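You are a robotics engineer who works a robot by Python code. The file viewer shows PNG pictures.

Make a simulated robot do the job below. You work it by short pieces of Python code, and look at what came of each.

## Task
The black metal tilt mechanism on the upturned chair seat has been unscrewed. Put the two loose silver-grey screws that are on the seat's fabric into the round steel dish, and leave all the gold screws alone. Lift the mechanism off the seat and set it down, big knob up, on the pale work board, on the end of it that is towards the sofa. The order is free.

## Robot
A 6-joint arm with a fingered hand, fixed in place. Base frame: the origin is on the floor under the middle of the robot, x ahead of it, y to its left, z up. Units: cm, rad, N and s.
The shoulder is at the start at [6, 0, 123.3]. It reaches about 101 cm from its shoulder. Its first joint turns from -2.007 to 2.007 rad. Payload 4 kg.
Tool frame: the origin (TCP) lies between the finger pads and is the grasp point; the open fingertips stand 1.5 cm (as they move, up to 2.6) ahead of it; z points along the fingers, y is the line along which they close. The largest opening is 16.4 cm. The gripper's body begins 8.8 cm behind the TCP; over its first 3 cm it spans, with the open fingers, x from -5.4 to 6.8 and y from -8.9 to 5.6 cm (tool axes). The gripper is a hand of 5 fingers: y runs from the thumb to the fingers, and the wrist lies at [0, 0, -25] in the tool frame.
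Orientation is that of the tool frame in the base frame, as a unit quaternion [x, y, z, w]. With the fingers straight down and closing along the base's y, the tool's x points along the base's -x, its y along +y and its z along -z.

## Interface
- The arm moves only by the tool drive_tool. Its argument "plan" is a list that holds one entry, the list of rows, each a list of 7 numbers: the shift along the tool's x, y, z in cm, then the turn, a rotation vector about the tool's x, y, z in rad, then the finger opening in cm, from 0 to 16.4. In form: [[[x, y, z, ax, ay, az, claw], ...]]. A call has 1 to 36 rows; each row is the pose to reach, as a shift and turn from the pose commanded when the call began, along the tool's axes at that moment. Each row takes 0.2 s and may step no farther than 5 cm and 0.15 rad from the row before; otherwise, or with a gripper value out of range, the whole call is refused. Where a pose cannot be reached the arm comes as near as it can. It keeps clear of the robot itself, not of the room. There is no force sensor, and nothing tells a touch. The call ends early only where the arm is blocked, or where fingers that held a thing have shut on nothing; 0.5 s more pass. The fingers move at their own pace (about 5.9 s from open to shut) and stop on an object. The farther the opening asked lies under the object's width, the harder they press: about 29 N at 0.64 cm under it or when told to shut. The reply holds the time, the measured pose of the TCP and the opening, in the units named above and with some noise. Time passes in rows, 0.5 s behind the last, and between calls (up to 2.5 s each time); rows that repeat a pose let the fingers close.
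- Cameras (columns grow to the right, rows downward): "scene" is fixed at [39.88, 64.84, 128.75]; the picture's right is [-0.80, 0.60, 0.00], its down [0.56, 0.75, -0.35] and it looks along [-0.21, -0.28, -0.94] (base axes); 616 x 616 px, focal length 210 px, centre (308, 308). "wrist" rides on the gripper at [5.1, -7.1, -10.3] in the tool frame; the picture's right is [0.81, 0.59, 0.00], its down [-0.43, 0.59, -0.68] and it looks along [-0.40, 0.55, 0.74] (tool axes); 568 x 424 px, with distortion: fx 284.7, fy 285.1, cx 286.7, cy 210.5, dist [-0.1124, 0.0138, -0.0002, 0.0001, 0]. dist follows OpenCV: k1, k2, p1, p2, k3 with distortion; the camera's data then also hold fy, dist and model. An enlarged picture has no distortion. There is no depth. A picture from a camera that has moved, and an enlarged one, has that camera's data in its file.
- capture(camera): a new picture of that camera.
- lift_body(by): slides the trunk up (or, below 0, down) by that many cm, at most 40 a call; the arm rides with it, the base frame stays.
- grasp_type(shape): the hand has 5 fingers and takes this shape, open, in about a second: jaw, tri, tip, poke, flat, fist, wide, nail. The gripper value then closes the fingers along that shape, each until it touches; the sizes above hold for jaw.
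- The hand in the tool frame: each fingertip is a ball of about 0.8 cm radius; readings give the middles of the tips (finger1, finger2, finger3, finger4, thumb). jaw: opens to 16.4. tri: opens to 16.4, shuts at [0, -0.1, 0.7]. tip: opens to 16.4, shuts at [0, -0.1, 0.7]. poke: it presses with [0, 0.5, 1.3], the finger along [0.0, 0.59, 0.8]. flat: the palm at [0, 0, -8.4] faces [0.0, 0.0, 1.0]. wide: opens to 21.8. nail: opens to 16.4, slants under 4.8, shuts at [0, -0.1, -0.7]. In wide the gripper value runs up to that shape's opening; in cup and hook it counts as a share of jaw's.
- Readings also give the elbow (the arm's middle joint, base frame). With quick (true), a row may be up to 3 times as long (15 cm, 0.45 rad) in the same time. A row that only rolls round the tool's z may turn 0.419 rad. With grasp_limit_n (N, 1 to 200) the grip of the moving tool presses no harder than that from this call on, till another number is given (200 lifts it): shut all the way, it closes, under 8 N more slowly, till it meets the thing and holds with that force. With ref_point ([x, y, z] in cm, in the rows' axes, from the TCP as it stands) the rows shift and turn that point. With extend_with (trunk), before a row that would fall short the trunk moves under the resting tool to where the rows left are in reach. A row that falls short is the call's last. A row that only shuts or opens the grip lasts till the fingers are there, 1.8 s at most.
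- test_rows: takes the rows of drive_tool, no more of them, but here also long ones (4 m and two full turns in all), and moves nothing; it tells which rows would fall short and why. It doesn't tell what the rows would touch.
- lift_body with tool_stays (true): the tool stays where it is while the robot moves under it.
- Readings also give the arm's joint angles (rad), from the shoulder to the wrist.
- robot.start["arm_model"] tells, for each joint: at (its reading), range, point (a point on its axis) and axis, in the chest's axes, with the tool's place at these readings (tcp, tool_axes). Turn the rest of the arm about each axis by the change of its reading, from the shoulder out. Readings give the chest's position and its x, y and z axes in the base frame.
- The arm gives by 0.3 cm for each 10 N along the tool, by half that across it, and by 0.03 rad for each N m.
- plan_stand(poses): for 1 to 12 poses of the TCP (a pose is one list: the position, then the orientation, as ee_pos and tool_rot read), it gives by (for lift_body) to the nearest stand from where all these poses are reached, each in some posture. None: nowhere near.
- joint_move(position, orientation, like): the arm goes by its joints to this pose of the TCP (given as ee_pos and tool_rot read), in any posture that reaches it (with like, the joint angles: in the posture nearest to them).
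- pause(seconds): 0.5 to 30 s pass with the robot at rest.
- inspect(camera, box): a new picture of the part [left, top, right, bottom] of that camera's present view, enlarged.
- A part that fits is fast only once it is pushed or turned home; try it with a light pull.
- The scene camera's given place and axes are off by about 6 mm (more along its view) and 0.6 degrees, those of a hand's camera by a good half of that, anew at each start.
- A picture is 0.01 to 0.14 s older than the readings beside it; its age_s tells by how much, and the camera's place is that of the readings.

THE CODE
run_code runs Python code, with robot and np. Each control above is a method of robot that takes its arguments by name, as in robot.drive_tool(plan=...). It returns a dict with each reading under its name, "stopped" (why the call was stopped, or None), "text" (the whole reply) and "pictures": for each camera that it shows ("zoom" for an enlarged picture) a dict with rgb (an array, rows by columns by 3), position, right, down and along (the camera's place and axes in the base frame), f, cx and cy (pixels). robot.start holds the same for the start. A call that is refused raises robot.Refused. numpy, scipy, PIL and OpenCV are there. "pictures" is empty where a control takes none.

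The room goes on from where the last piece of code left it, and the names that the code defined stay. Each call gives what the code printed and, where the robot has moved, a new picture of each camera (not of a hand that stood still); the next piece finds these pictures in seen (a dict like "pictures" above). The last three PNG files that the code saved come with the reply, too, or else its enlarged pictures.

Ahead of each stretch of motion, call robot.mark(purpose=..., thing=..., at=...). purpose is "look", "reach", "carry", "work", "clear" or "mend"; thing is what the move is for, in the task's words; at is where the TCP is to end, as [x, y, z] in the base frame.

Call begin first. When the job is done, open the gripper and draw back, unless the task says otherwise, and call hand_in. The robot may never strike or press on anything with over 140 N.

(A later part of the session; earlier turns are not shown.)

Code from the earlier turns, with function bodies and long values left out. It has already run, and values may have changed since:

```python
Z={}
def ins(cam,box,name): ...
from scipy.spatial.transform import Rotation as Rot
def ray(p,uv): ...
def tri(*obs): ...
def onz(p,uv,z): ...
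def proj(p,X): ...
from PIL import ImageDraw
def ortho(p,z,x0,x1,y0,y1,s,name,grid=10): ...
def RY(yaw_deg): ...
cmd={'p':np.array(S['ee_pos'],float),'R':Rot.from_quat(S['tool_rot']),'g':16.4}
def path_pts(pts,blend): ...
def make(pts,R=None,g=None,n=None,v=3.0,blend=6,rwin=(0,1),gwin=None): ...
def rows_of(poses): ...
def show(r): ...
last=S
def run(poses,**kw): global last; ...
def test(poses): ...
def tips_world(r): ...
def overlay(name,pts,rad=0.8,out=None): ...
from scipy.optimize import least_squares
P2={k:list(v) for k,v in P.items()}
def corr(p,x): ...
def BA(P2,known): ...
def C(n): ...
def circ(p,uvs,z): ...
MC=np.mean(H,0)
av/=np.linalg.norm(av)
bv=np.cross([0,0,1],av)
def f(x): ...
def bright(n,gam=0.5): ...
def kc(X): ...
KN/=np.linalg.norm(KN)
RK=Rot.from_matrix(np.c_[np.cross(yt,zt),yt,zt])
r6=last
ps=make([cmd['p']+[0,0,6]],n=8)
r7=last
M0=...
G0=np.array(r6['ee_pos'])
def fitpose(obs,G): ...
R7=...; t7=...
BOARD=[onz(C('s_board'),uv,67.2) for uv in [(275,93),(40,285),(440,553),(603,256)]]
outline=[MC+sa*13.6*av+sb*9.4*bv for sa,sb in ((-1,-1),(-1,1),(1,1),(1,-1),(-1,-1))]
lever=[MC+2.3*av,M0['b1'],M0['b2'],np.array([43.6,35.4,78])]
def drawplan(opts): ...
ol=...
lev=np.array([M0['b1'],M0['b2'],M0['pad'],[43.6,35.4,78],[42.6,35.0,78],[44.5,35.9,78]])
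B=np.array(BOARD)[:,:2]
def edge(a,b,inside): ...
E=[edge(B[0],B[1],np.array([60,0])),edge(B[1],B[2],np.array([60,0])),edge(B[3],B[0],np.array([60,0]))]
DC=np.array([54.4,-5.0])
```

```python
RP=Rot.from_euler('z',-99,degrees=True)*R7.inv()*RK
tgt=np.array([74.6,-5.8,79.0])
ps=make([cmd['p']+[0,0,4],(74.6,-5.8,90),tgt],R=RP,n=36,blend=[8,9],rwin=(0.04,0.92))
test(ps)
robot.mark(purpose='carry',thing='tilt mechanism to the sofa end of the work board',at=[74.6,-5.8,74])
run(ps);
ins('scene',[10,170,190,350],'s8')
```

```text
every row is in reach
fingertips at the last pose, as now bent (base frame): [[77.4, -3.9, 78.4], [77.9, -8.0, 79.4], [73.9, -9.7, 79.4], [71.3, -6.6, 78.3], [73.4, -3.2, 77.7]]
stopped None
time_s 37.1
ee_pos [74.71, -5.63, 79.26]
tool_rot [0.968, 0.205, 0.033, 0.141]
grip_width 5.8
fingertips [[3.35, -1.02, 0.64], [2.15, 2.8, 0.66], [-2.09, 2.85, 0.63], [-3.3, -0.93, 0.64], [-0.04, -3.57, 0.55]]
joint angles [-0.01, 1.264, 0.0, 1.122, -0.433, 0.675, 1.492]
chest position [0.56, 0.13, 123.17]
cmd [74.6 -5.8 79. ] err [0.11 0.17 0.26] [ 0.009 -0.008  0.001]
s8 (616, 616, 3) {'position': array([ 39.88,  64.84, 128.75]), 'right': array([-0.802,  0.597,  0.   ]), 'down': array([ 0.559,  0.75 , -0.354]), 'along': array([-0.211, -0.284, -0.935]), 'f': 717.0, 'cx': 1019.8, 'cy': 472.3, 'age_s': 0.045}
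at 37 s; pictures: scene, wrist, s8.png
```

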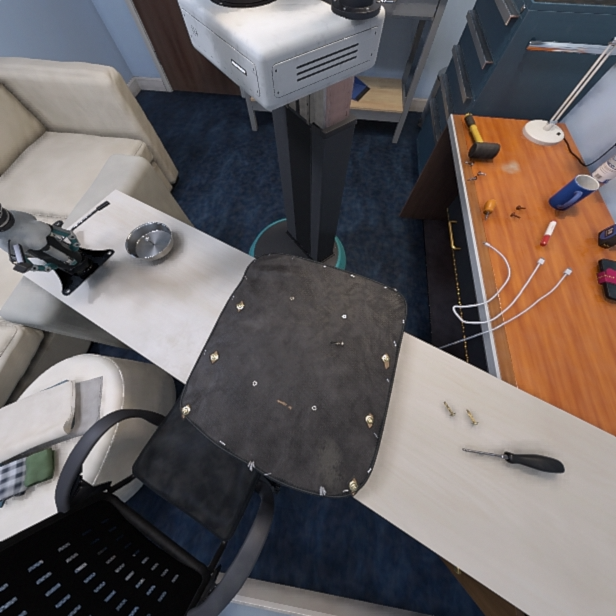

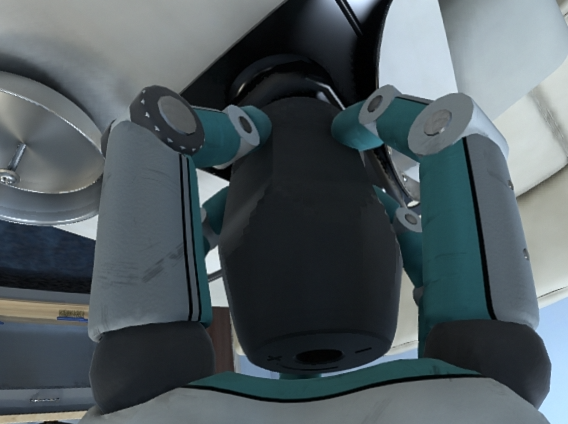

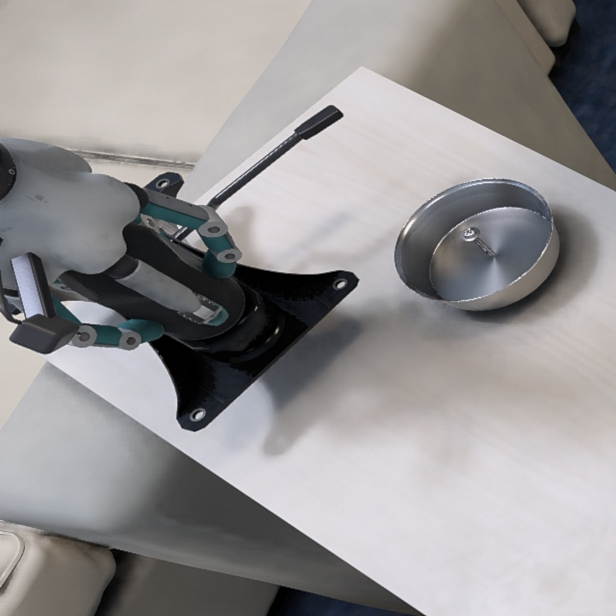

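```python
r8=last;Z['wrist8']=seen['wrist']
t8,R8=fitpose([('s8','h1',(341,285)),('s8','h2',(198,415)),('s8','h4',(163,184)),('s8','b2',(213,202))],np.array(r8['ee_pos']))
for k in M0: print(k,R8.apply(M0[k]-G0)+t8)
q=(R8.apply(ol-G0)+t8)[:,:2];print([((q-a)@n).min() for a,n in E],np.linalg.norm(q-DC,axis=1).min()-7.6)
for z in (66.6,67,67.4,67.8):
    a,n=edge(onz(C('s_board'),(40,285),z)[:2],onz(C('s_board'),(440,553),z)[:2],np.array([60,0]))
    a2,n2=edge(onz(C('s_board'),(40,285),z)[:2],onz(C('s_board'),(275,93),z)[:2],np.array([60,0]))
    print(z,[round(float((onz(C(nm),uv,z)[:2]-a)@n),2) for nm,uv in [('wrist8',(441,5)),('wrist8',(456,90)),('wrist3',(566,234)),('wrist3',(480,264))]],(onz(C('wrist3'),(2,217),z)[:2]-a2)@n2)
print('screw in dish',tri((C('wrist4'),(302,168)),(C('s_dish2'),(347,305)),(C('wrist8'),(22,146))),tri((C('wrist4'),(303,208)),(C('s_dish2'),(287,251)),(C('wrist8'),(8,176))))
```

```text
[74.8   -5.488 79.189 -0.009 -0.002 -1.714] [ 0.723  1.137 -0.571 -3.815 -2.092  0.253  0.947 -1.532  0.005  4.782
 -0.022]
h1 [66.535 -5.803 72.391]
h2 [80.62  0.79 72.28]
h3 [ 90.882 -21.44   72.37 ]
h4 [ 76.75  -27.956  72.482]
sock [ 78.515 -13.072  79.079]
ring [ 81.767 -20.126  72.907]
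b1 [ 73.232 -18.661  74.44 ]
b2 [ 70.457 -15.921  76.536]
pad [ 61.04  -17.926  76.596]
[np.float64(3.0389365680963083), np.float64(2.153265743302637), np.float64(21.832212446784425)] 3.094162573711367
66.6 [-0.28, -0.05, -1.59, -0.61] -0.20812456329555779
67 [-0.22, 0.01, -0.95, 0.02] -0.14397110928054838
67.4 [-0.15, 0.07, -0.3, 0.65] -0.07981765526554661
67.8 [-0.09, 0.12, 0.35, 1.28] -0.015664201250553872
screw in dish (array([54.601, -5.084, 68.285]), array([0.063, 0.166, 0.215])) (array([54.671, -5.143, 71.44 ]), array([0.043, 0.145, 0.177]))
at 37 s; pictures: none, as the robot has not moved
```

```python
ps=make([(74.5,-6.0,74.1)],n=9)
run(ps);
ins('scene',[10,170,190,350],'s9')
ins('scene',[65,250,135,320],'s9b')
```

```text
stopped None
time_s 39.2
ee_pos [74.48, -6.19, 74.37]
tool_rot [0.967, 0.206, 0.029, 0.144]
grip_width 5.8
fingertips [[3.35, -1.02, 0.64], [2.24, 2.86, 0.55], [-2.16, 2.95, 0.65], [-3.26, -1.08, 0.59], [-0.04, -3.57, 0.55]]
joint angles [-0.007, 1.381, 0.0, 1.031, -0.454, 0.658, 1.51]
chest position [0.56, 0.14, 123.17]
cmd [74.5 -6.  74.1] err [-0.02 -0.19  0.27] [ 0.001 -0.002  0.002]
s9 (616, 616, 3) {'position': array([ 39.88,  64.84, 128.75]), 'right': array([-0.802,  0.597,  0.   ]), 'down': array([ 0.559,  0.75 , -0.354]), 'along': array([-0.211, -0.284, -0.935]), 'f': 717.0, 'cx': 1019.8, 'cy': 472.3, 'age_s': 0.037}
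s9b (616, 616, 3) {'position': array([ 39.88,  64.84, 128.75]), 'right': array([-0.802,  0.597,  0.   ]), 'down': array([ 0.559,  0.75 , -0.354]), 'along': array([-0.211, -0.284, -0.935]), 'f': 1843.6, 'cx': 2138.4, 'cy': 510.4, 'age_s': 0.037}
at 39 s; pictures: scene, wrist, s9.png, s9b.png
```

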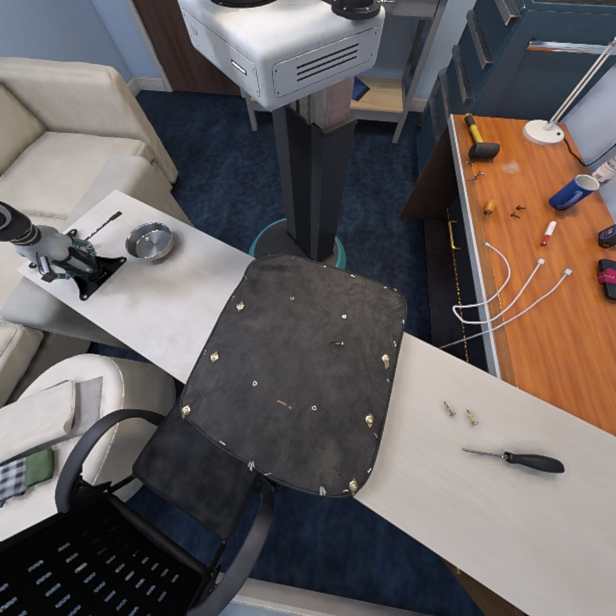

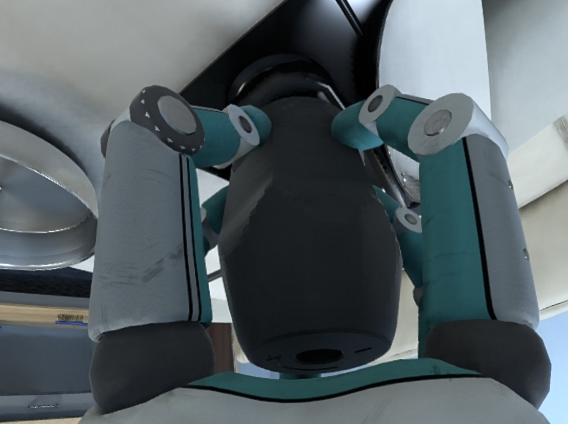

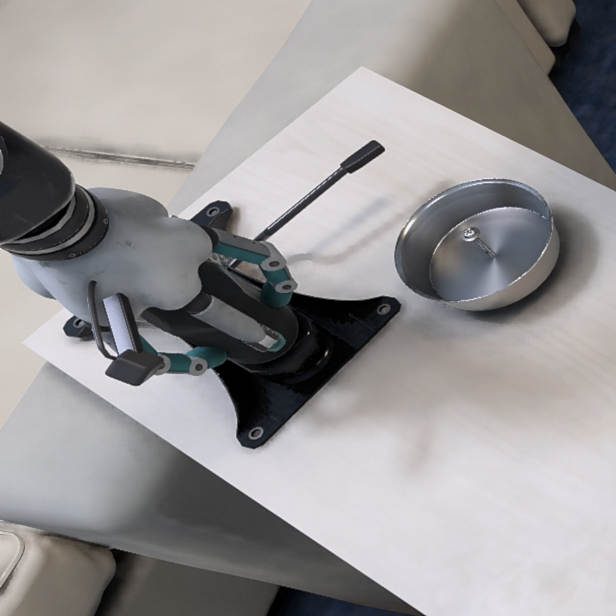

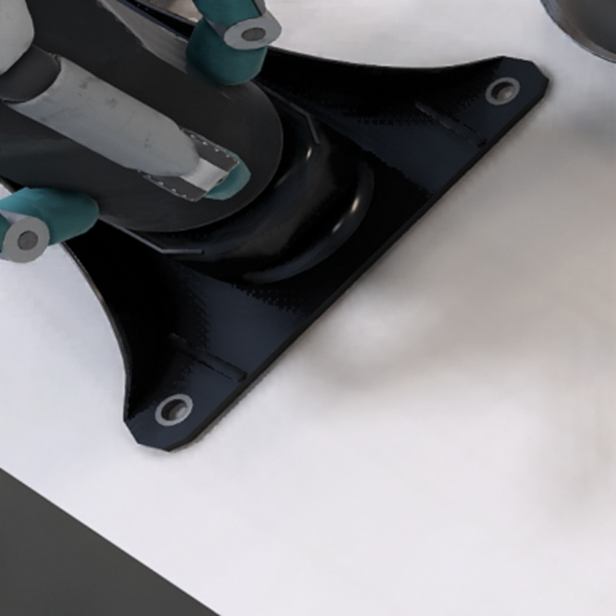

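```python
p=cmd['p']-[0,0,0.4];R=cmd['R']
run([(cmd['p']-[0,0,0.2],R,0.0),(p,R,0.0)])
Z['w10']=robot.capture(camera='wrist')['pictures']['wrist']
ins('scene',[65,250,135,320],'s10b')
KNp=Rot.from_euler('z',-99,degrees=True).apply(KN)
up=p+13*KNp
robot.mark(purpose='clear',thing='tilt mechanism',at=[float(x) for x in up])
ps=[(p,R,9.8)]+make([up],g=12,n=7)
run(ps);
ins('scene',[10,170,190,350],'s11')
```

```text
stopped None
time_s 40.0
ee_pos [74.64, -6.18, 74.2]
tool_rot [0.968, 0.206, 0.029, 0.143]
grip_width 5.8
fingertips [[3.35, -1.02, 0.64], [2.24, 2.86, 0.55], [-2.06, 2.85, 0.66], [-3.26, -1.08, 0.59], [-0.04, -3.57, 0.55]]
joint angles [-0.005, 1.389, 0.0, 1.019, -0.447, 0.66, 1.501]
chest position [0.42, -0.05, 123.27]
cmd [74.5 -6.  73.7] err [ 0.14 -0.18  0.5 ] [ 0.003 -0.001  0.002]
s10b (616, 616, 3) {'position': array([ 39.88,  64.84, 128.75]), 'right': array([-0.802,  0.597,  0.   ]), 'down': array([ 0.559,  0.75 , -0.354]), 'along': array([-0.211, -0.284, -0.935]), 'f': 1843.6, 'cx': 2138.4, 'cy': 510.4, 'age_s': 0.041}
stopped None
time_s 43.8
ee_pos [73.38, -3.78, 86.52]
tool_rot [0.968, 0.202, 0.028, 0.143]
grip_width 11.81
fingertips [[6.57, -2.08, 0.66], [3.96, 5.5, 0.55], [-4.04, 5.39, 0.61], [-6.35, -2.04, 0.7], [-0.01, -6.75, 0.74]]
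joint angles [-0.044, 1.082, 0.0, 1.269, -0.417, 0.728, 1.508]
chest position [0.34, 0.08, 123.29]
cmd [73.422 -3.555 86.422] err [-0.042 -0.225  0.098] [ 0.003 -0.    -0.006]
s11 (616, 616, 3) {'position': array([ 39.88,  64.84, 128.75]), 'right': array([-0.802,  0.597,  0.   ]), 'down': array([ 0.559,  0.75 , -0.354]), 'along': array([-0.211, -0.284, -0.935]), 'f': 717.0, 'cx': 1019.8, 'cy': 472.3, 'age_s': 0.023}
at 44 s; pictures: scene, wrist, s10b.png, s11.png
```

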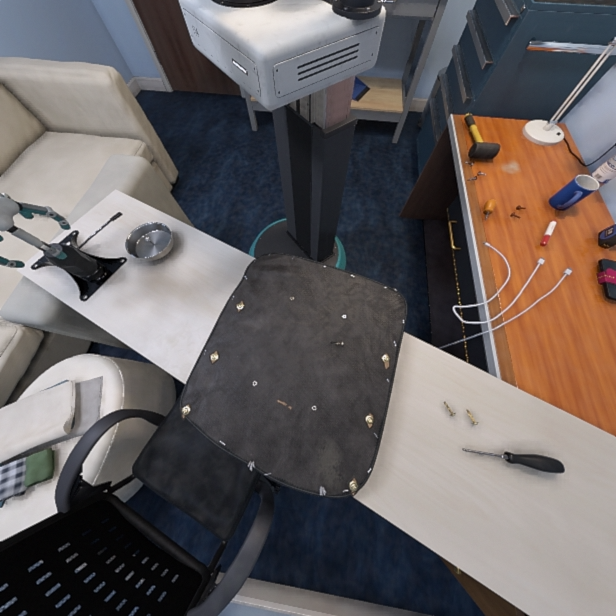

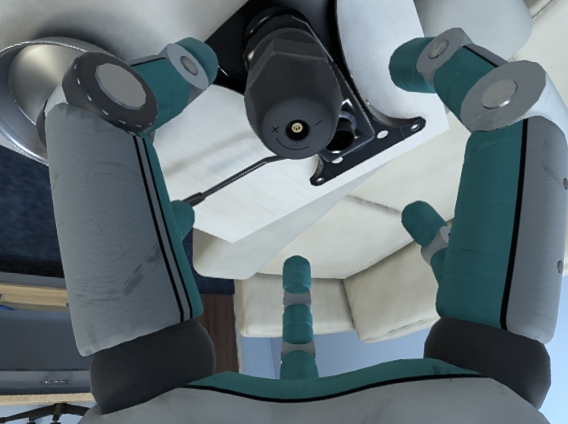

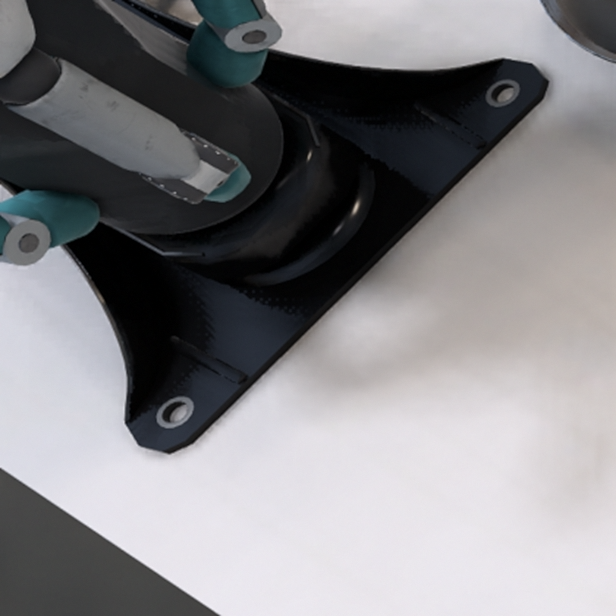

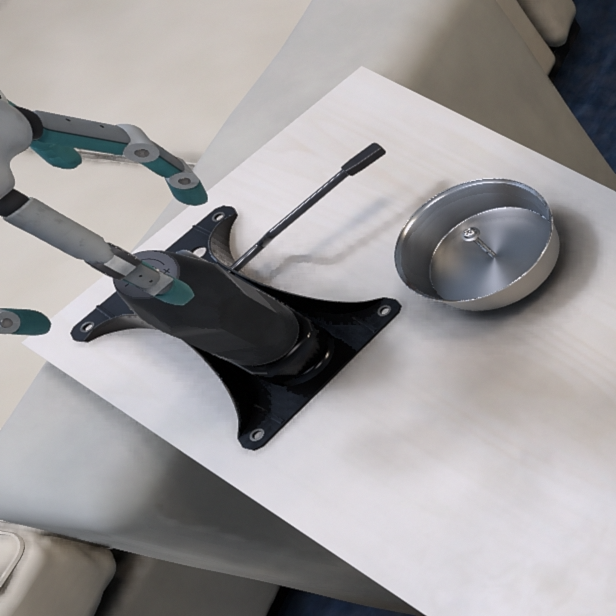

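```python
Z['wrist11']=seen['wrist']
ins('scene',[320,325,360,365],'s_b2')
robot.mark(purpose='reach',thing='lying silver-grey screw',at=[27.1,60.25,74.0])
r=robot.grasp_type(shape='nail');show(r)
cmd['g']=16.4
ps=make([(50,28,92),(27.05,60.45,88),(27.05,60.45,77.5)],R=RY(-47),g=2.0,n=29,blend=[25,9],rwin=(0,0.92))
test(ps)
run(ps);
Z['wrist12']=robot.capture(camera='wrist')['pictures']['wrist'];r12=last
ins('wrist',[210,100,390,260],'w12')
ins('scene',[300,300,380,380],'s12')
```

```text
s_b2 (616, 616, 3) {'position': array([ 39.88,  64.84, 128.75]), 'right': array([-0.802,  0.597,  0.   ]), 'down': array([ 0.559,  0.75 , -0.354]), 'along': array([-0.211, -0.284, -0.935]), 'f': 3226.4, 'cx': -184.8, 'cy': -261.8, 'age_s': 0.023}
stopped None
time_s 44.7
ee_pos [73.4, -3.78, 86.55]
tool_rot [0.968, 0.203, 0.028, 0.143]
grip_width 16.29
fingertips [[11.22, -3.63, -1.01], [5.32, 7.33, 0.6], [-5.32, 7.41, 0.55], [-10.86, -3.5, -0.82], [-0.05, -9.02, 0.66]]
joint angles [-0.044, 1.082, 0.0, 1.269, -0.417, 0.728, 1.508]
chest position [0.34, 0.08, 123.29]
every row is in reach
fingertips at the last pose, as now bent (base frame): [[16.9, 66.1, 78.7], [28.9, 69.2, 77.1], [36.1, 61.4, 77.1], [32.0, 50.0, 78.5], [20.5, 54.1, 77.0]]
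stopped None
time_s 50.9
ee_pos [27.2, 60.41, 77.61]
tool_rot [0.399, 0.917, 0.001, -0.001]
grip_width 1.99
fingertips [[11.28, -3.71, -1.15], [1.08, 1.32, -0.72], [-1.08, 1.42, -0.75], [-11.2, -3.61, -1.1], [0.02, -1.83, -0.72]]
joint angles [-1.23, 1.232, 0.0, 1.208, 0.003, 0.696, 0.478]
chest position [0.03, 0.4, 123.26]
cmd [27.05 60.45 77.5 ] err [ 0.15 -0.04  0.11] [ 0.003  0.001 -0.001]
w12 (421, 568, 3) {'position': array([18.71, 59.34, 88.02]), 'right': array([-0.12 ,  0.993,  0.002]), 'down': array([0.731, 0.087, 0.677]), 'along': array([ 0.672,  0.083, -0.736]), 'f': 729.5, 'cx': 248.0, 'cy': 292.1, 'age_s': 0.037}
s12 (616, 616, 3) {'position': array([ 39.88,  64.84, 128.75]), 'right': array([-0.802,  0.597,  0.   ]), 'down': array([ 0.559,  0.75 , -0.354]), 'along': array([-0.211, -0.284, -0.935]), 'f': 1613.2, 'cx': 61.6, 'cy': 61.6, 'age_s': 0.052}
at 51 s; pictures: scene, wrist, s_b2.png, w12.png, s12.png
```

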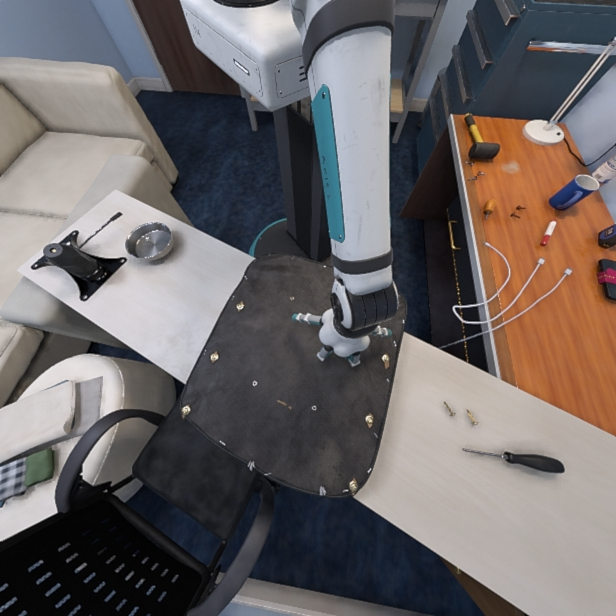

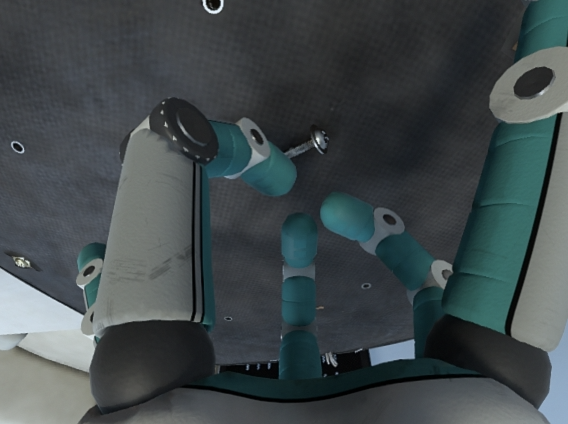

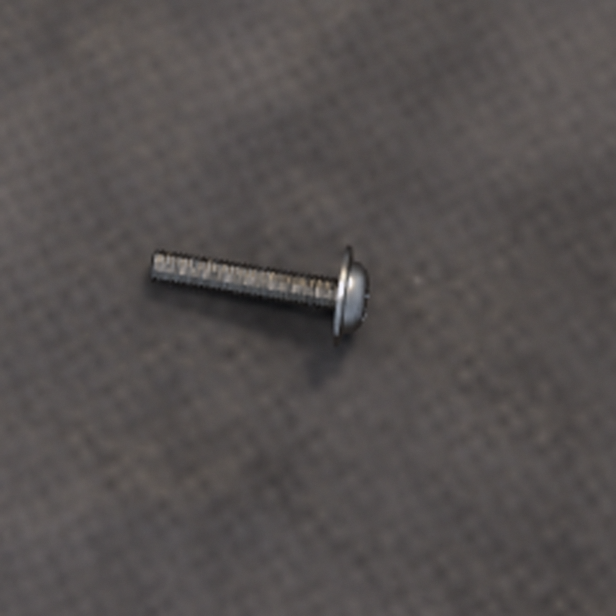

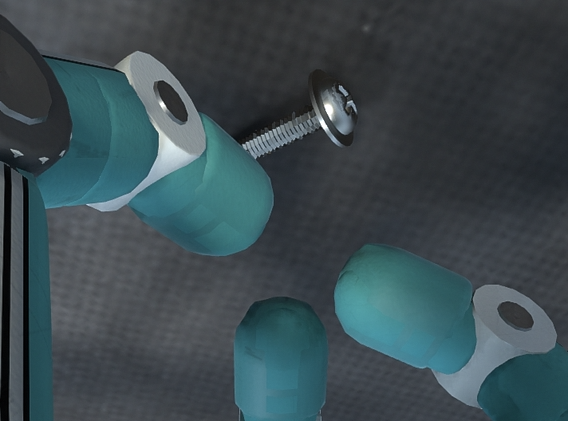

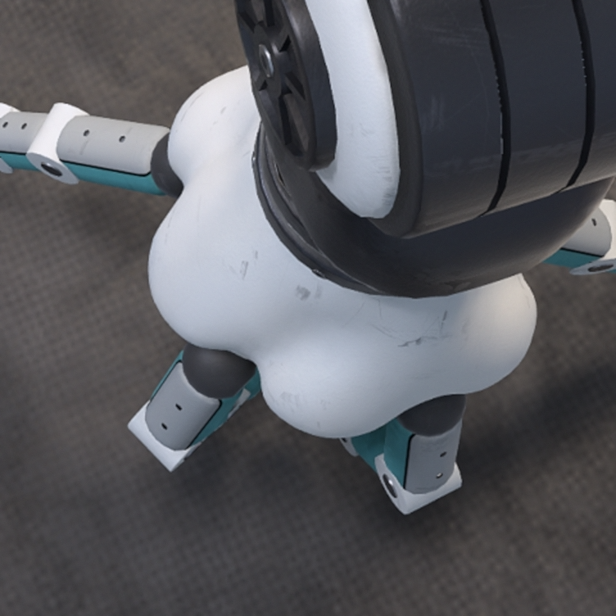

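```python
Rm=Rot.from_quat(r12['tool_rot']);pm=np.array(r12['ee_pos'])
Fc,e=tri((C('w12'),(331,108)),(C('s_b2'),(343,292)),(C('w_b'),(388,233)));print(Fc,e,Rm.inv().apply(Fc-pm))
for uv,z in (((331,108),74.42),((248,150),74.02),((285,133),74.2)):
    X=onz(C('w12'),uv,z);print(X,Rm.inv().apply(X-pm))
print([proj(C('w12'),X) for X in tips_world(r12)[[1,2,4]]])
for uv,k in (((213,3),'hole2'),((17,147),'hole1'),((366,286),'hole3')):
    print(tri((C('wrist12'),uv),(C(P2[k][0][0]),P2[k][0][1])))
```

```text
[26.125 61.328 74.596] [0.121 0.04  0.11 ] [ 1.396 -0.164  3.018]
[26.354 61.368 74.42 ] [1.269 0.031 3.193]
[27.798 59.826 74.02 ] [-0.844  0.035  3.588]
[27.173 60.549 74.2  ] [0.111 0.071 3.41 ]
[array([378.254, 276.136]), array([280.641, 330.376]), array([223.077, 185.426])]
(array([20.67 , 55.904, 74.496]), array([0.041, 0.041]))
(array([28.968, 42.764, 73.713]), array([0.157, 0.157]))
(array([40.927, 68.894, 73.692]), array([0.019, 0.019]))
at 51 s; pictures: none, as the robot has not moved
```

```python
t=cmd['p']+Rm.apply([-0.35,0.1,0]);t[2]=73.5
ps=make([t+[0,0,1.5],t],g=2.4,n=6,blend=1)
run(ps,grasp_limit_n=5);
ins('wrist',[230,140,380,260],'w13')
```

```text
stopped None
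time_s 52.4
ee_pos [27.51, 60.13, 73.84]
tool_rot [0.399, 0.917, 0.0, -0.001]
grip_width 2.34
fingertips [[11.28, -3.71, -1.15], [1.26, 1.64, -0.69], [-1.25, 1.58, -0.7], [-11.2, -3.61, -1.1], [0.02, -1.97, -0.7]]
joint angles [-1.227, 1.326, 0.0, 1.136, 0.003, 0.672, 0.475]
chest position [0.03, 0.4, 123.26]
cmd [27.362 60.262 73.5  ] err [ 0.148 -0.132  0.34 ] [ 0.001  0.002 -0.001]
w13 (421, 568, 3) {'position': array([18.84, 59.18, 84.05]), 'right': array([-0.12 ,  0.993,  0.003]), 'down': array([0.732, 0.087, 0.676]), 'along': array([ 0.671,  0.083, -0.737]), 'f': 983.2, 'cx': 218.7, 'cy': 247.7, 'age_s': 0.043}
at 52 s; pictures: scene, wrist, w13.png
```

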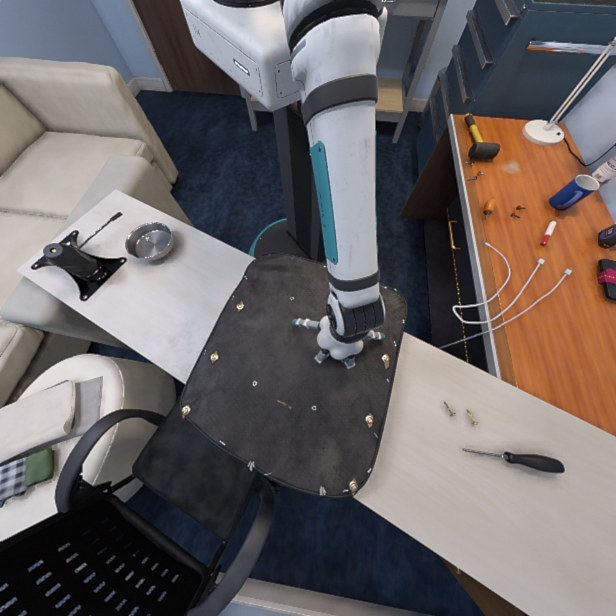

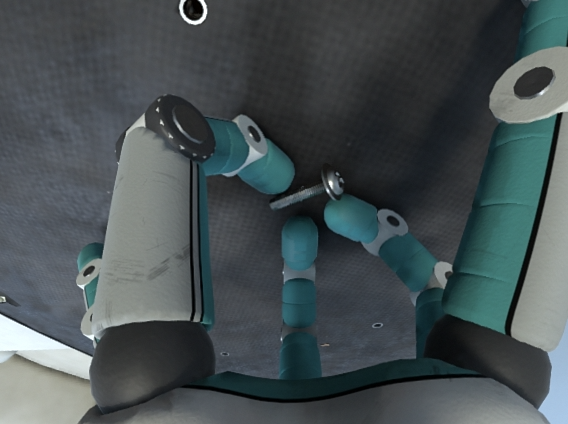

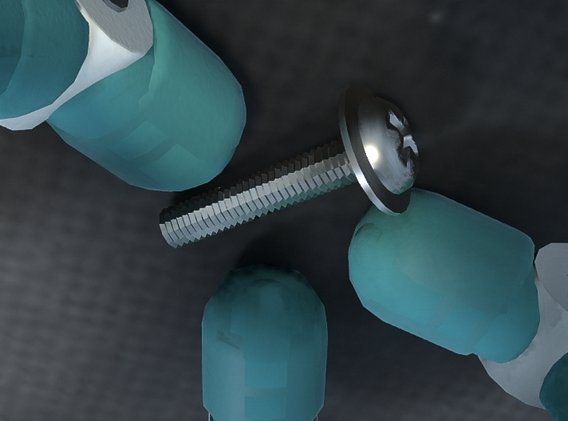

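```python
p,R=cmd['p'],cmd['R']
run([(p,R,0.0)]*2,grasp_limit_n=5)
ins('wrist',[230,140,380,260],'w14')
robot.mark(purpose='carry',thing='second silver-grey screw to the steel dish',at=[52.5,-2.5,69.5])
run([(p+[0,0,dz],R,0.0) for dz in (0.4,1.1,1.9,2.7,3.5)])
ins('wrist',[230,140,380,260],'w15')
```

```text
stopped None
time_s 54.2
ee_pos [27.47, 60.15, 73.83]
tool_rot [0.398, 0.917, 0.0, -0.001]
grip_width 0.2
fingertips [[10.54, -3.45, -0.34], [0.7, 0.91, -0.71], [-0.57, 0.77, -0.71], [-10.54, -3.38, -0.44], [0.07, -0.78, -0.86]]
joint angles [-1.227, 1.326, 0.0, 1.138, 0.003, 0.674, 0.473]
chest position [0.02, 0.37, 123.26]
cmd [27.362 60.262 73.5  ] err [ 0.108 -0.112  0.33 ] [0.001 0.002 0.001]
w14 (421, 568, 3) {'position': array([18.87, 59.15, 84.16]), 'right': array([-0.12 ,  0.993,  0.003]), 'down': array([0.733, 0.086, 0.675]), 'along': array([ 0.67 ,  0.083, -0.738]), 'f': 983.2, 'cx': 218.7, 'cy': 247.7, 'age_s': 0.05}
stopped None
time_s 55.7
ee_pos [27.58, 60.14, 77.2]
tool_rot [0.399, 0.917, 0.002, -0.001]
grip_width 0.2
fingertips [[9.61, -3.12, 0.18], [0.74, 0.77, -0.79], [-0.54, 0.71, -0.77], [-10.18, -3.29, -0.14], [0.07, -0.78, -0.86]]
joint angles [-1.227, 1.239, 0.0, 1.208, 0.003, 0.688, 0.475]
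chest position [0.03, 0.4, 123.25]
cmd [27.362 60.262 77.   ] err [ 0.218 -0.122  0.2  ] [ 0.004  0.    -0.001]
w15 (421, 568, 3) {'position': array([18.7 , 59.18, 87.6 ]), 'right': array([-0.122,  0.993,  0.004]), 'down': array([0.731, 0.087, 0.677]), 'along': array([ 0.672,  0.086, -0.736]), 'f': 983.2, 'cx': 218.7, 'cy': 247.7, 'age_s': 0.04}
at 56 s; pictures: scene, wrist, w14.png, w15.png
```

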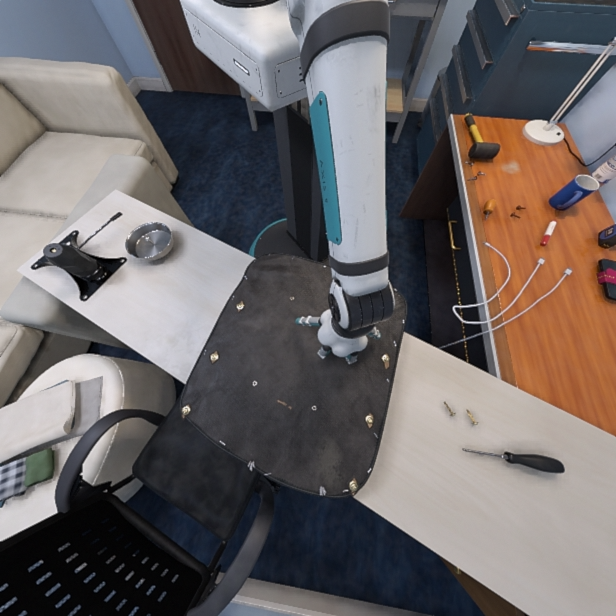

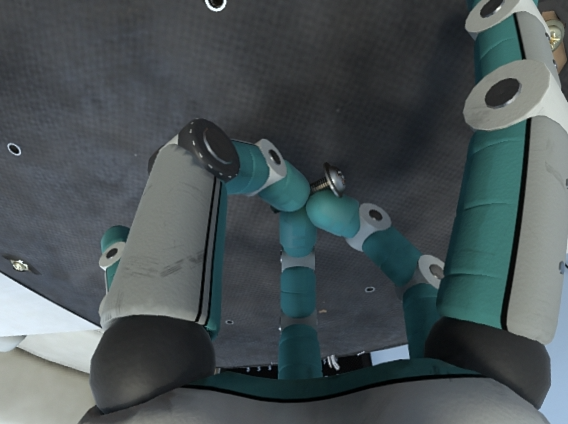

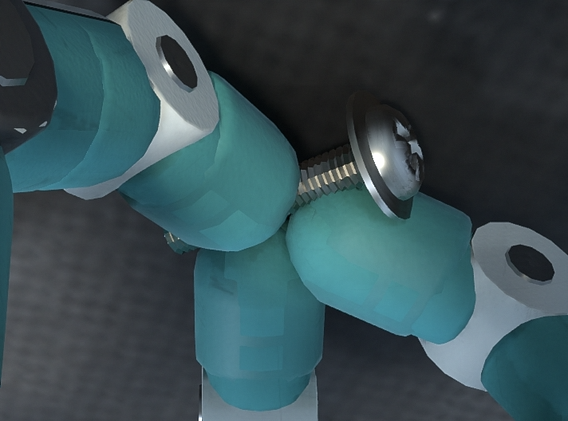

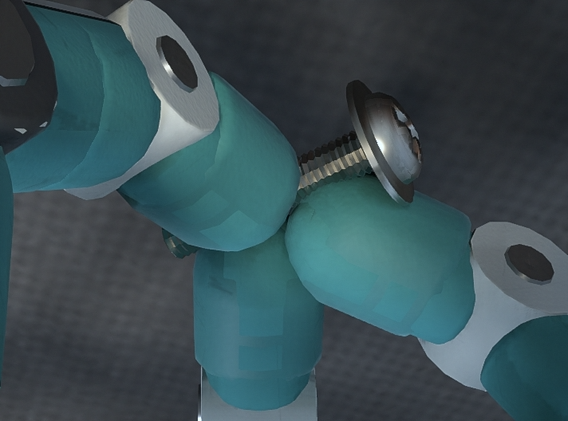

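```python
ps=make([cmd['p']+[0,0,6],(51.6,-3.8,83),(51.6,-3.8,74.5)],R=RY(-110),v=4.2,blend=7,rwin=(0.05,0.95))
print(len(ps));test(ps)
run(ps);r16=last
Z['wrist16']=robot.capture(camera='wrist')['pictures']['wrist']
ins('scene',[95,185,195,285],'s16')
```

```text
28
every row is in reach
fingertips at the last pose, as now bent (base frame): [[52.0, 6.1, 74.5], [52.6, -3.6, 75.4], [52.1, -4.7, 75.3], [45.1, -12.3, 74.7], [50.9, -3.7, 75.4]]
stopped None
time_s 61.7
ee_pos [51.5, -3.89, 74.74]
tool_rot [0.819, 0.574, -0.001, 0.0]
grip_width 0.2
fingertips [[9.61, -3.12, 0.18], [0.74, 0.77, -0.79], [-0.54, 0.71, -0.77], [-10.18, -3.29, -0.14], [0.07, -0.78, -0.86]]
joint angles [0.087, 1.03, 0.0, 1.873, -0.007, 0.239, 0.267]
chest position [0.25, 0.19, 123.39]
cmd [51.6 -3.8 74.5] err [-0.1  -0.09  0.24] [-0.001  0.002  0.001]
s16 (616, 616, 3) {'position': array([ 39.88,  64.84, 128.75]), 'right': array([-0.802,  0.597,  0.   ]), 'down': array([ 0.559,  0.75 , -0.354]), 'along': array([-0.211, -0.284, -0.935]), 'f': 1290.5, 'cx': 1312.1, 'cy': 757.7, 'age_s': 0.029}
at 62 s; pictures: scene, wrist, s16.png
```

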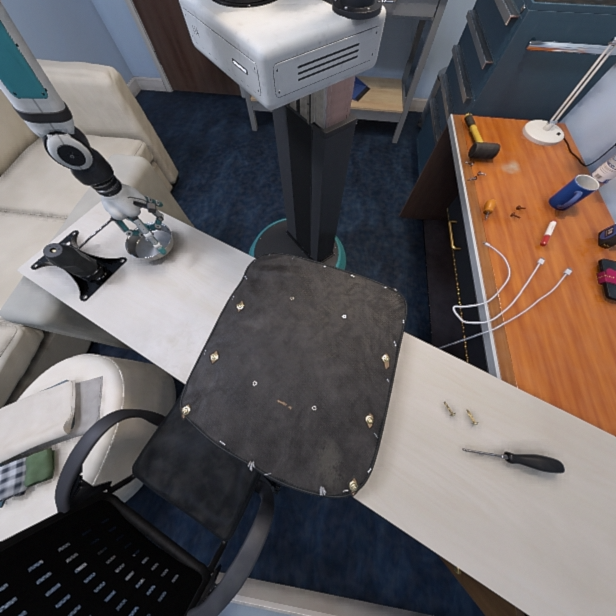

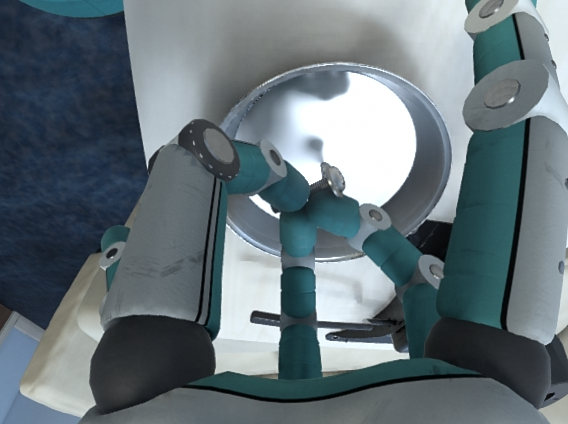

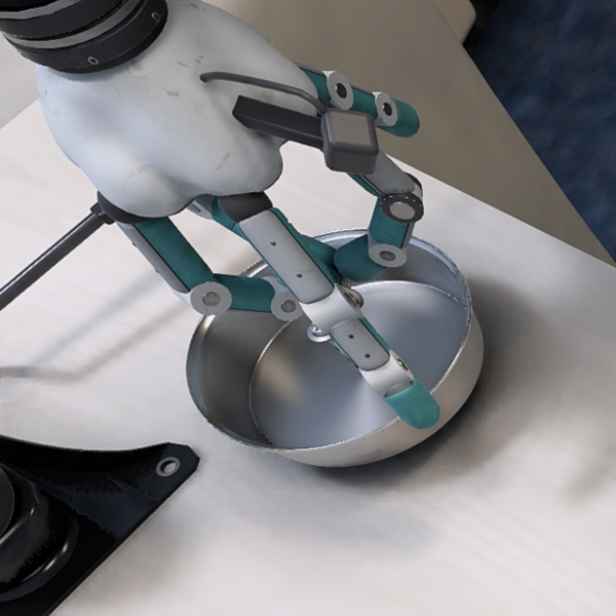

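```python
Rm=Rot.from_quat(r16['tool_rot']);pm=np.array(r16['ee_pos'])
for nm,a,b in (('f2 dip',(287,307),(376,213)),('f2 pip',(210,299),(437,270)),('th dip',(388,256),(276,158)),('th pip',(402,211),(218,146))):
    X,e=tri((C('s16'),a),(C('wrist16'),b));print(nm,Rm.inv().apply(X-pm),e)
for z in (70.8,71.1,71.4):
    c=circ(C('wrist16'),[(340,62),(451,160),(410,230),(340,260),(240,235),(245,100),(410,82)],z);print(z,c,Rm.inv().apply(np.r_[c[:2],z]-pm),circ(C('s_dish'),[(90,310),(340,104),(498,210),(240,424),(430,345),(170,175)],z))
print(Rm.inv().apply(np.array([54.6,-5.1,71.4])-pm))
```

```text
f2 dip [ 2.368  2.505 -0.797] [0.089 0.089]
f2 pip [ 3.745  4.176 -3.547] [0.135 0.135]
th dip [ 0.285 -2.395 -0.584] [0.103 0.103]
th pip [ 0.052 -4.676 -2.794] [0.036 0.036]
70.8 [54.898 -5.313  7.537] [-0.172  3.684  3.936] [54.683 -5.166  7.475]
71.1 [54.719 -5.149  7.378] [-0.079  3.459  3.636] [54.605 -4.8    7.436]
71.4 [54.539 -4.984  7.218] [0.014 3.234 3.336] [54.527 -4.433  7.397]
[-0.074  3.331  3.336]
at 62 s; pictures: none, as the robot has not moved
```

```python
Rt=cmd['R']*Rot.from_rotvec([0.26,0,0])
print('thumb dir rises',Rt.apply([0,-1,0]))
t=cmd['p']+Rm.apply([-0.05,0.05,0]);t[2]=69.85
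robot.mark(purpose='carry',thing='second silver-grey screw to the steel dish',at=[float(x) for x in t])
ps=make([t],R=Rt,n=6,rwin=(0,0.8))
ps+=[(t,Rt,1.8)]
test(ps)
run(ps);
ins('scene',[95,185,195,285],'s17')
```

```text
thumb dir rises [-0.908  0.331  0.257]
every row is in reach
fingertips at the last pose, as now bent (base frame): [[52.1, 6.1, 70.6], [52.8, -3.7, 70.5], [52.3, -4.9, 70.5], [45.2, -12.4, 70.9], [51.1, -3.8, 71.0]]
stopped None
time_s 64.4
ee_pos [51.6, -4.18, 70.08]
tool_rot [0.812, 0.569, -0.076, -0.108]
grip_width 1.81
fingertips [[11.27, -3.6, -1.05], [1.04, 1.39, -0.8], [-0.95, 1.44, -0.7], [-11.03, -3.64, -0.87], [-0.01, -1.74, -0.85]]
joint angles [0.124, 1.239, 0.0, 1.559, 0.106, 0.602, 0.131]
chest position [0.28, 0.18, 123.39]
cmd [51.63  -3.864 69.85 ] err [-0.03  -0.316  0.23 ] [0.001 0.005 0.001]
s17 (616, 616, 3) {'position': array([ 39.88,  64.84, 128.75]), 'right': array([-0.802,  0.597,  0.   ]), 'down': array([ 0.559,  0.75 , -0.354]), 'along': array([-0.211, -0.284, -0.935]), 'f': 1290.5, 'cx': 1312.1, 'cy': 757.7, 'age_s': 0.023}
at 64 s; pictures: scene, wrist, s17.png
```

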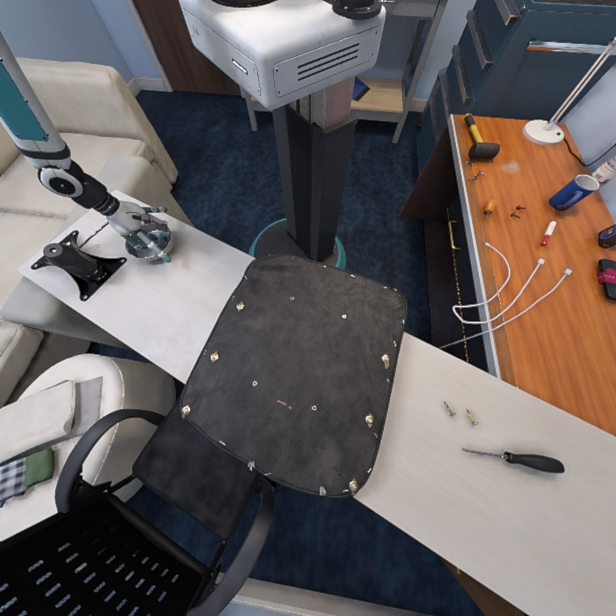

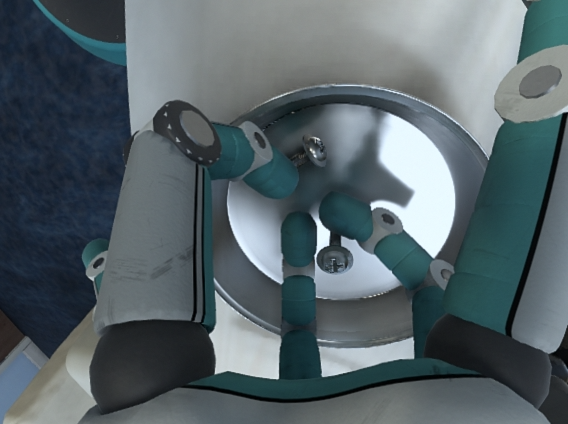

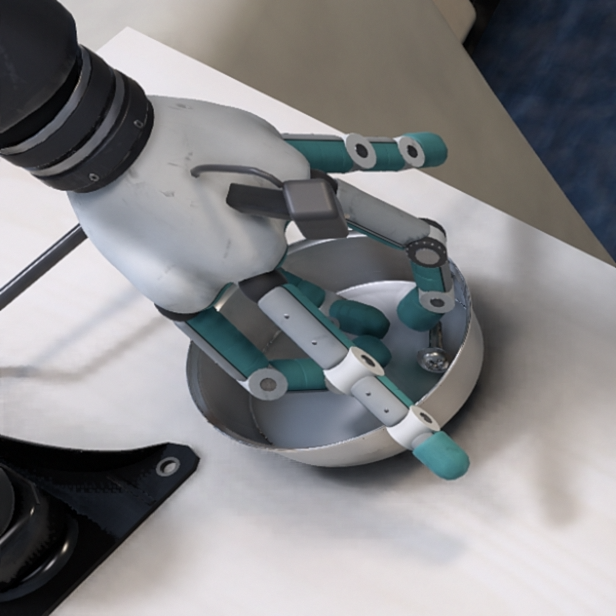

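```python
robot.mark(purpose='clear',thing='steel dish with the screws',at=[48,-3,95])
ps=make([cmd['p']+[0,0,13],(48,-3,95)],R=RY(-110),g=9.0,n=16,blend=6,rwin=(0.25,1),gwin=(0.3,0.9))
run(ps);
ins('scene',[10,170,190,350],'f_board')
ins('scene',[115,210,185,280],'f_dish')
ins('scene',[170,230,490,550],'f_seat')
```

```text
stopped None
time_s 68.1
ee_pos [47.95, -3.07, 95.05]
tool_rot [0.819, 0.574, 0.0, -0.002]
grip_width 8.65
fingertips [[11.27, -3.6, -1.05], [2.98, 4.12, 0.53], [-2.94, 4.18, 0.57], [-11.22, -3.61, -1.01], [0.0, -5.12, 0.61]]
joint angles [0.079, 0.445, 0.0, 2.182, 0.007, 0.517, 0.262]
chest position [0.16, 0.2, 123.23]
cmd [48. -3. 95.] err [-0.05 -0.07  0.05] [0.003 0.002 0.001]
f_board (616, 616, 3) {'position': array([ 39.88,  64.84, 128.75]), 'right': array([-0.802,  0.597,  0.   ]), 'down': array([ 0.559,  0.75 , -0.354]), 'along': array([-0.211, -0.284, -0.935]), 'f': 717.0, 'cx': 1019.8, 'cy': 472.3, 'age_s': 0.038}
f_dish (616, 616, 3) {'position': array([ 39.88,  64.84, 128.75]), 'right': array([-0.802,  0.597,  0.   ]), 'down': array([ 0.559,  0.75 , -0.354]), 'along': array([-0.211, -0.284, -0.935]), 'f': 1843.6, 'cx': 1698.4, 'cy': 862.4, 'age_s': 0.038}
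f_seat (616, 616, 3) {'position': array([ 39.88,  64.84, 128.75]), 'right': array([-0.802,  0.597,  0.   ]), 'down': array([ 0.559,  0.75 , -0.354]), 'along': array([-0.211, -0.284, -0.935]), 'f': 403.3, 'cx': 265.6, 'cy': 150.2, 'age_s': 0.038}
at 68 s; pictures: scene, wrist, f_board.png, f_dish.png, f_seat.png
```

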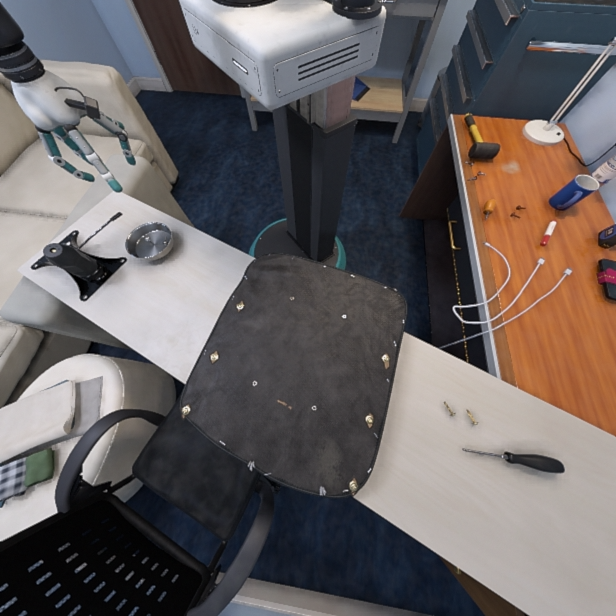

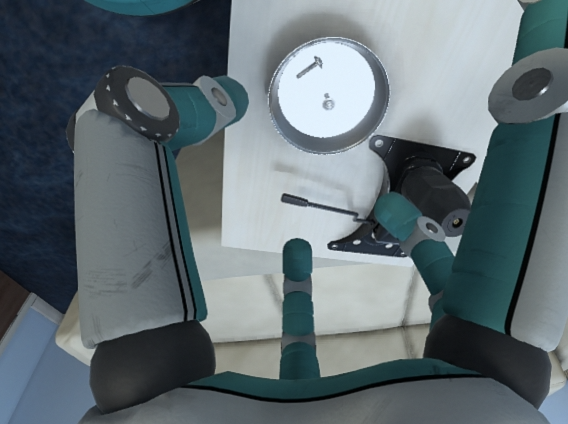

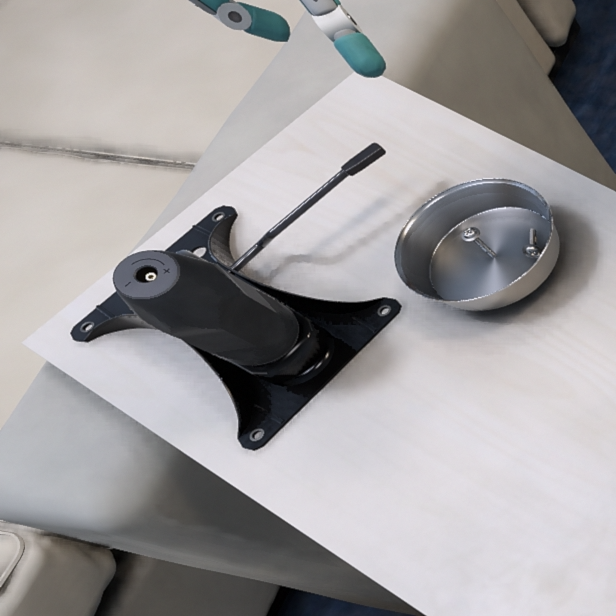

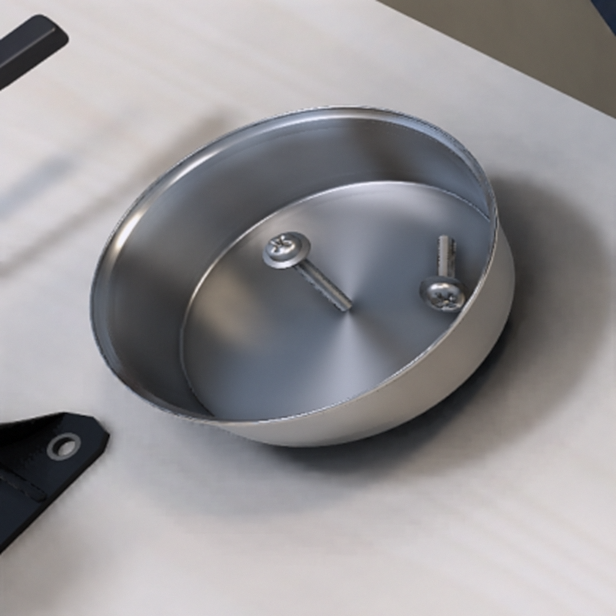

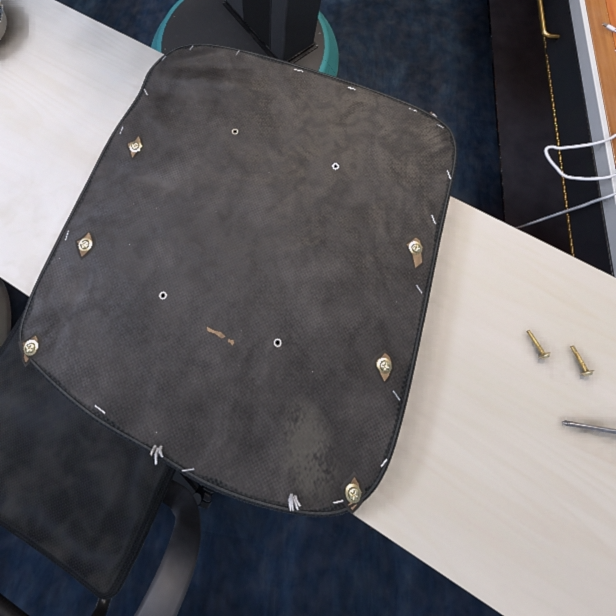

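```python
ins('wrist',[255,25,405,165],'f_w')
rim=[(90,310),(340,104),(498,210),(240,424),(430,345),(170,175)]
for z in (70.6,70.8,71.0,71.2):
    c=circ(C('f_dish'),rim,z);out=[]
    for uv in ((348,309),(347,305),(287,251)):
        o,d=ray(C('f_dish'),uv);t=((c[:2]-o[:2])@d[:2])/(d[:2]@d[:2]);out.append((o+t*d)[2])
    print(z,c,'floor, foot, flange',np.array(out))
print(np.abs(Z['f_dish']['rgb'][90:200,150:500].astype(float)-Z['s_dish']['rgb'][90:200,150:500]).mean())
```

```text
f_w (421, 568, 3) {'position': array([ 43.07,   4.11, 105.4 ]), 'right': array([0.827, 0.562, 0.001]), 'down': array([ 0.414, -0.611,  0.674]), 'along': array([ 0.379, -0.558, -0.739]), 'f': 780.6, 'cx': 155.2, 'cy': 546.3, 'age_s': 0.024}
70.6 [54.735 -5.411  7.501] floor, foot, flange [67.622 67.788 71.057]
70.8 [54.683 -5.166  7.475] floor, foot, flange [67.832 67.997 71.255]
71.0 [54.631 -4.922  7.449] floor, foot, flange [68.042 68.207 71.454]
71.2 [54.579 -4.677  7.423] floor, foot, flange [68.253 68.417 71.652]
12.89834632034632
at 68 s; pictures: f_w.png
```

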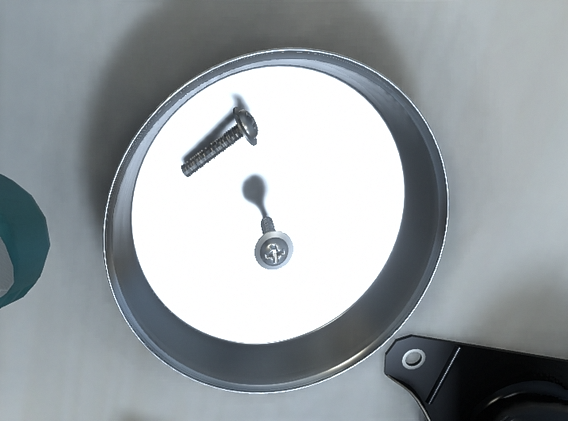

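Request:
hand_in()

```text
Handed in.
```

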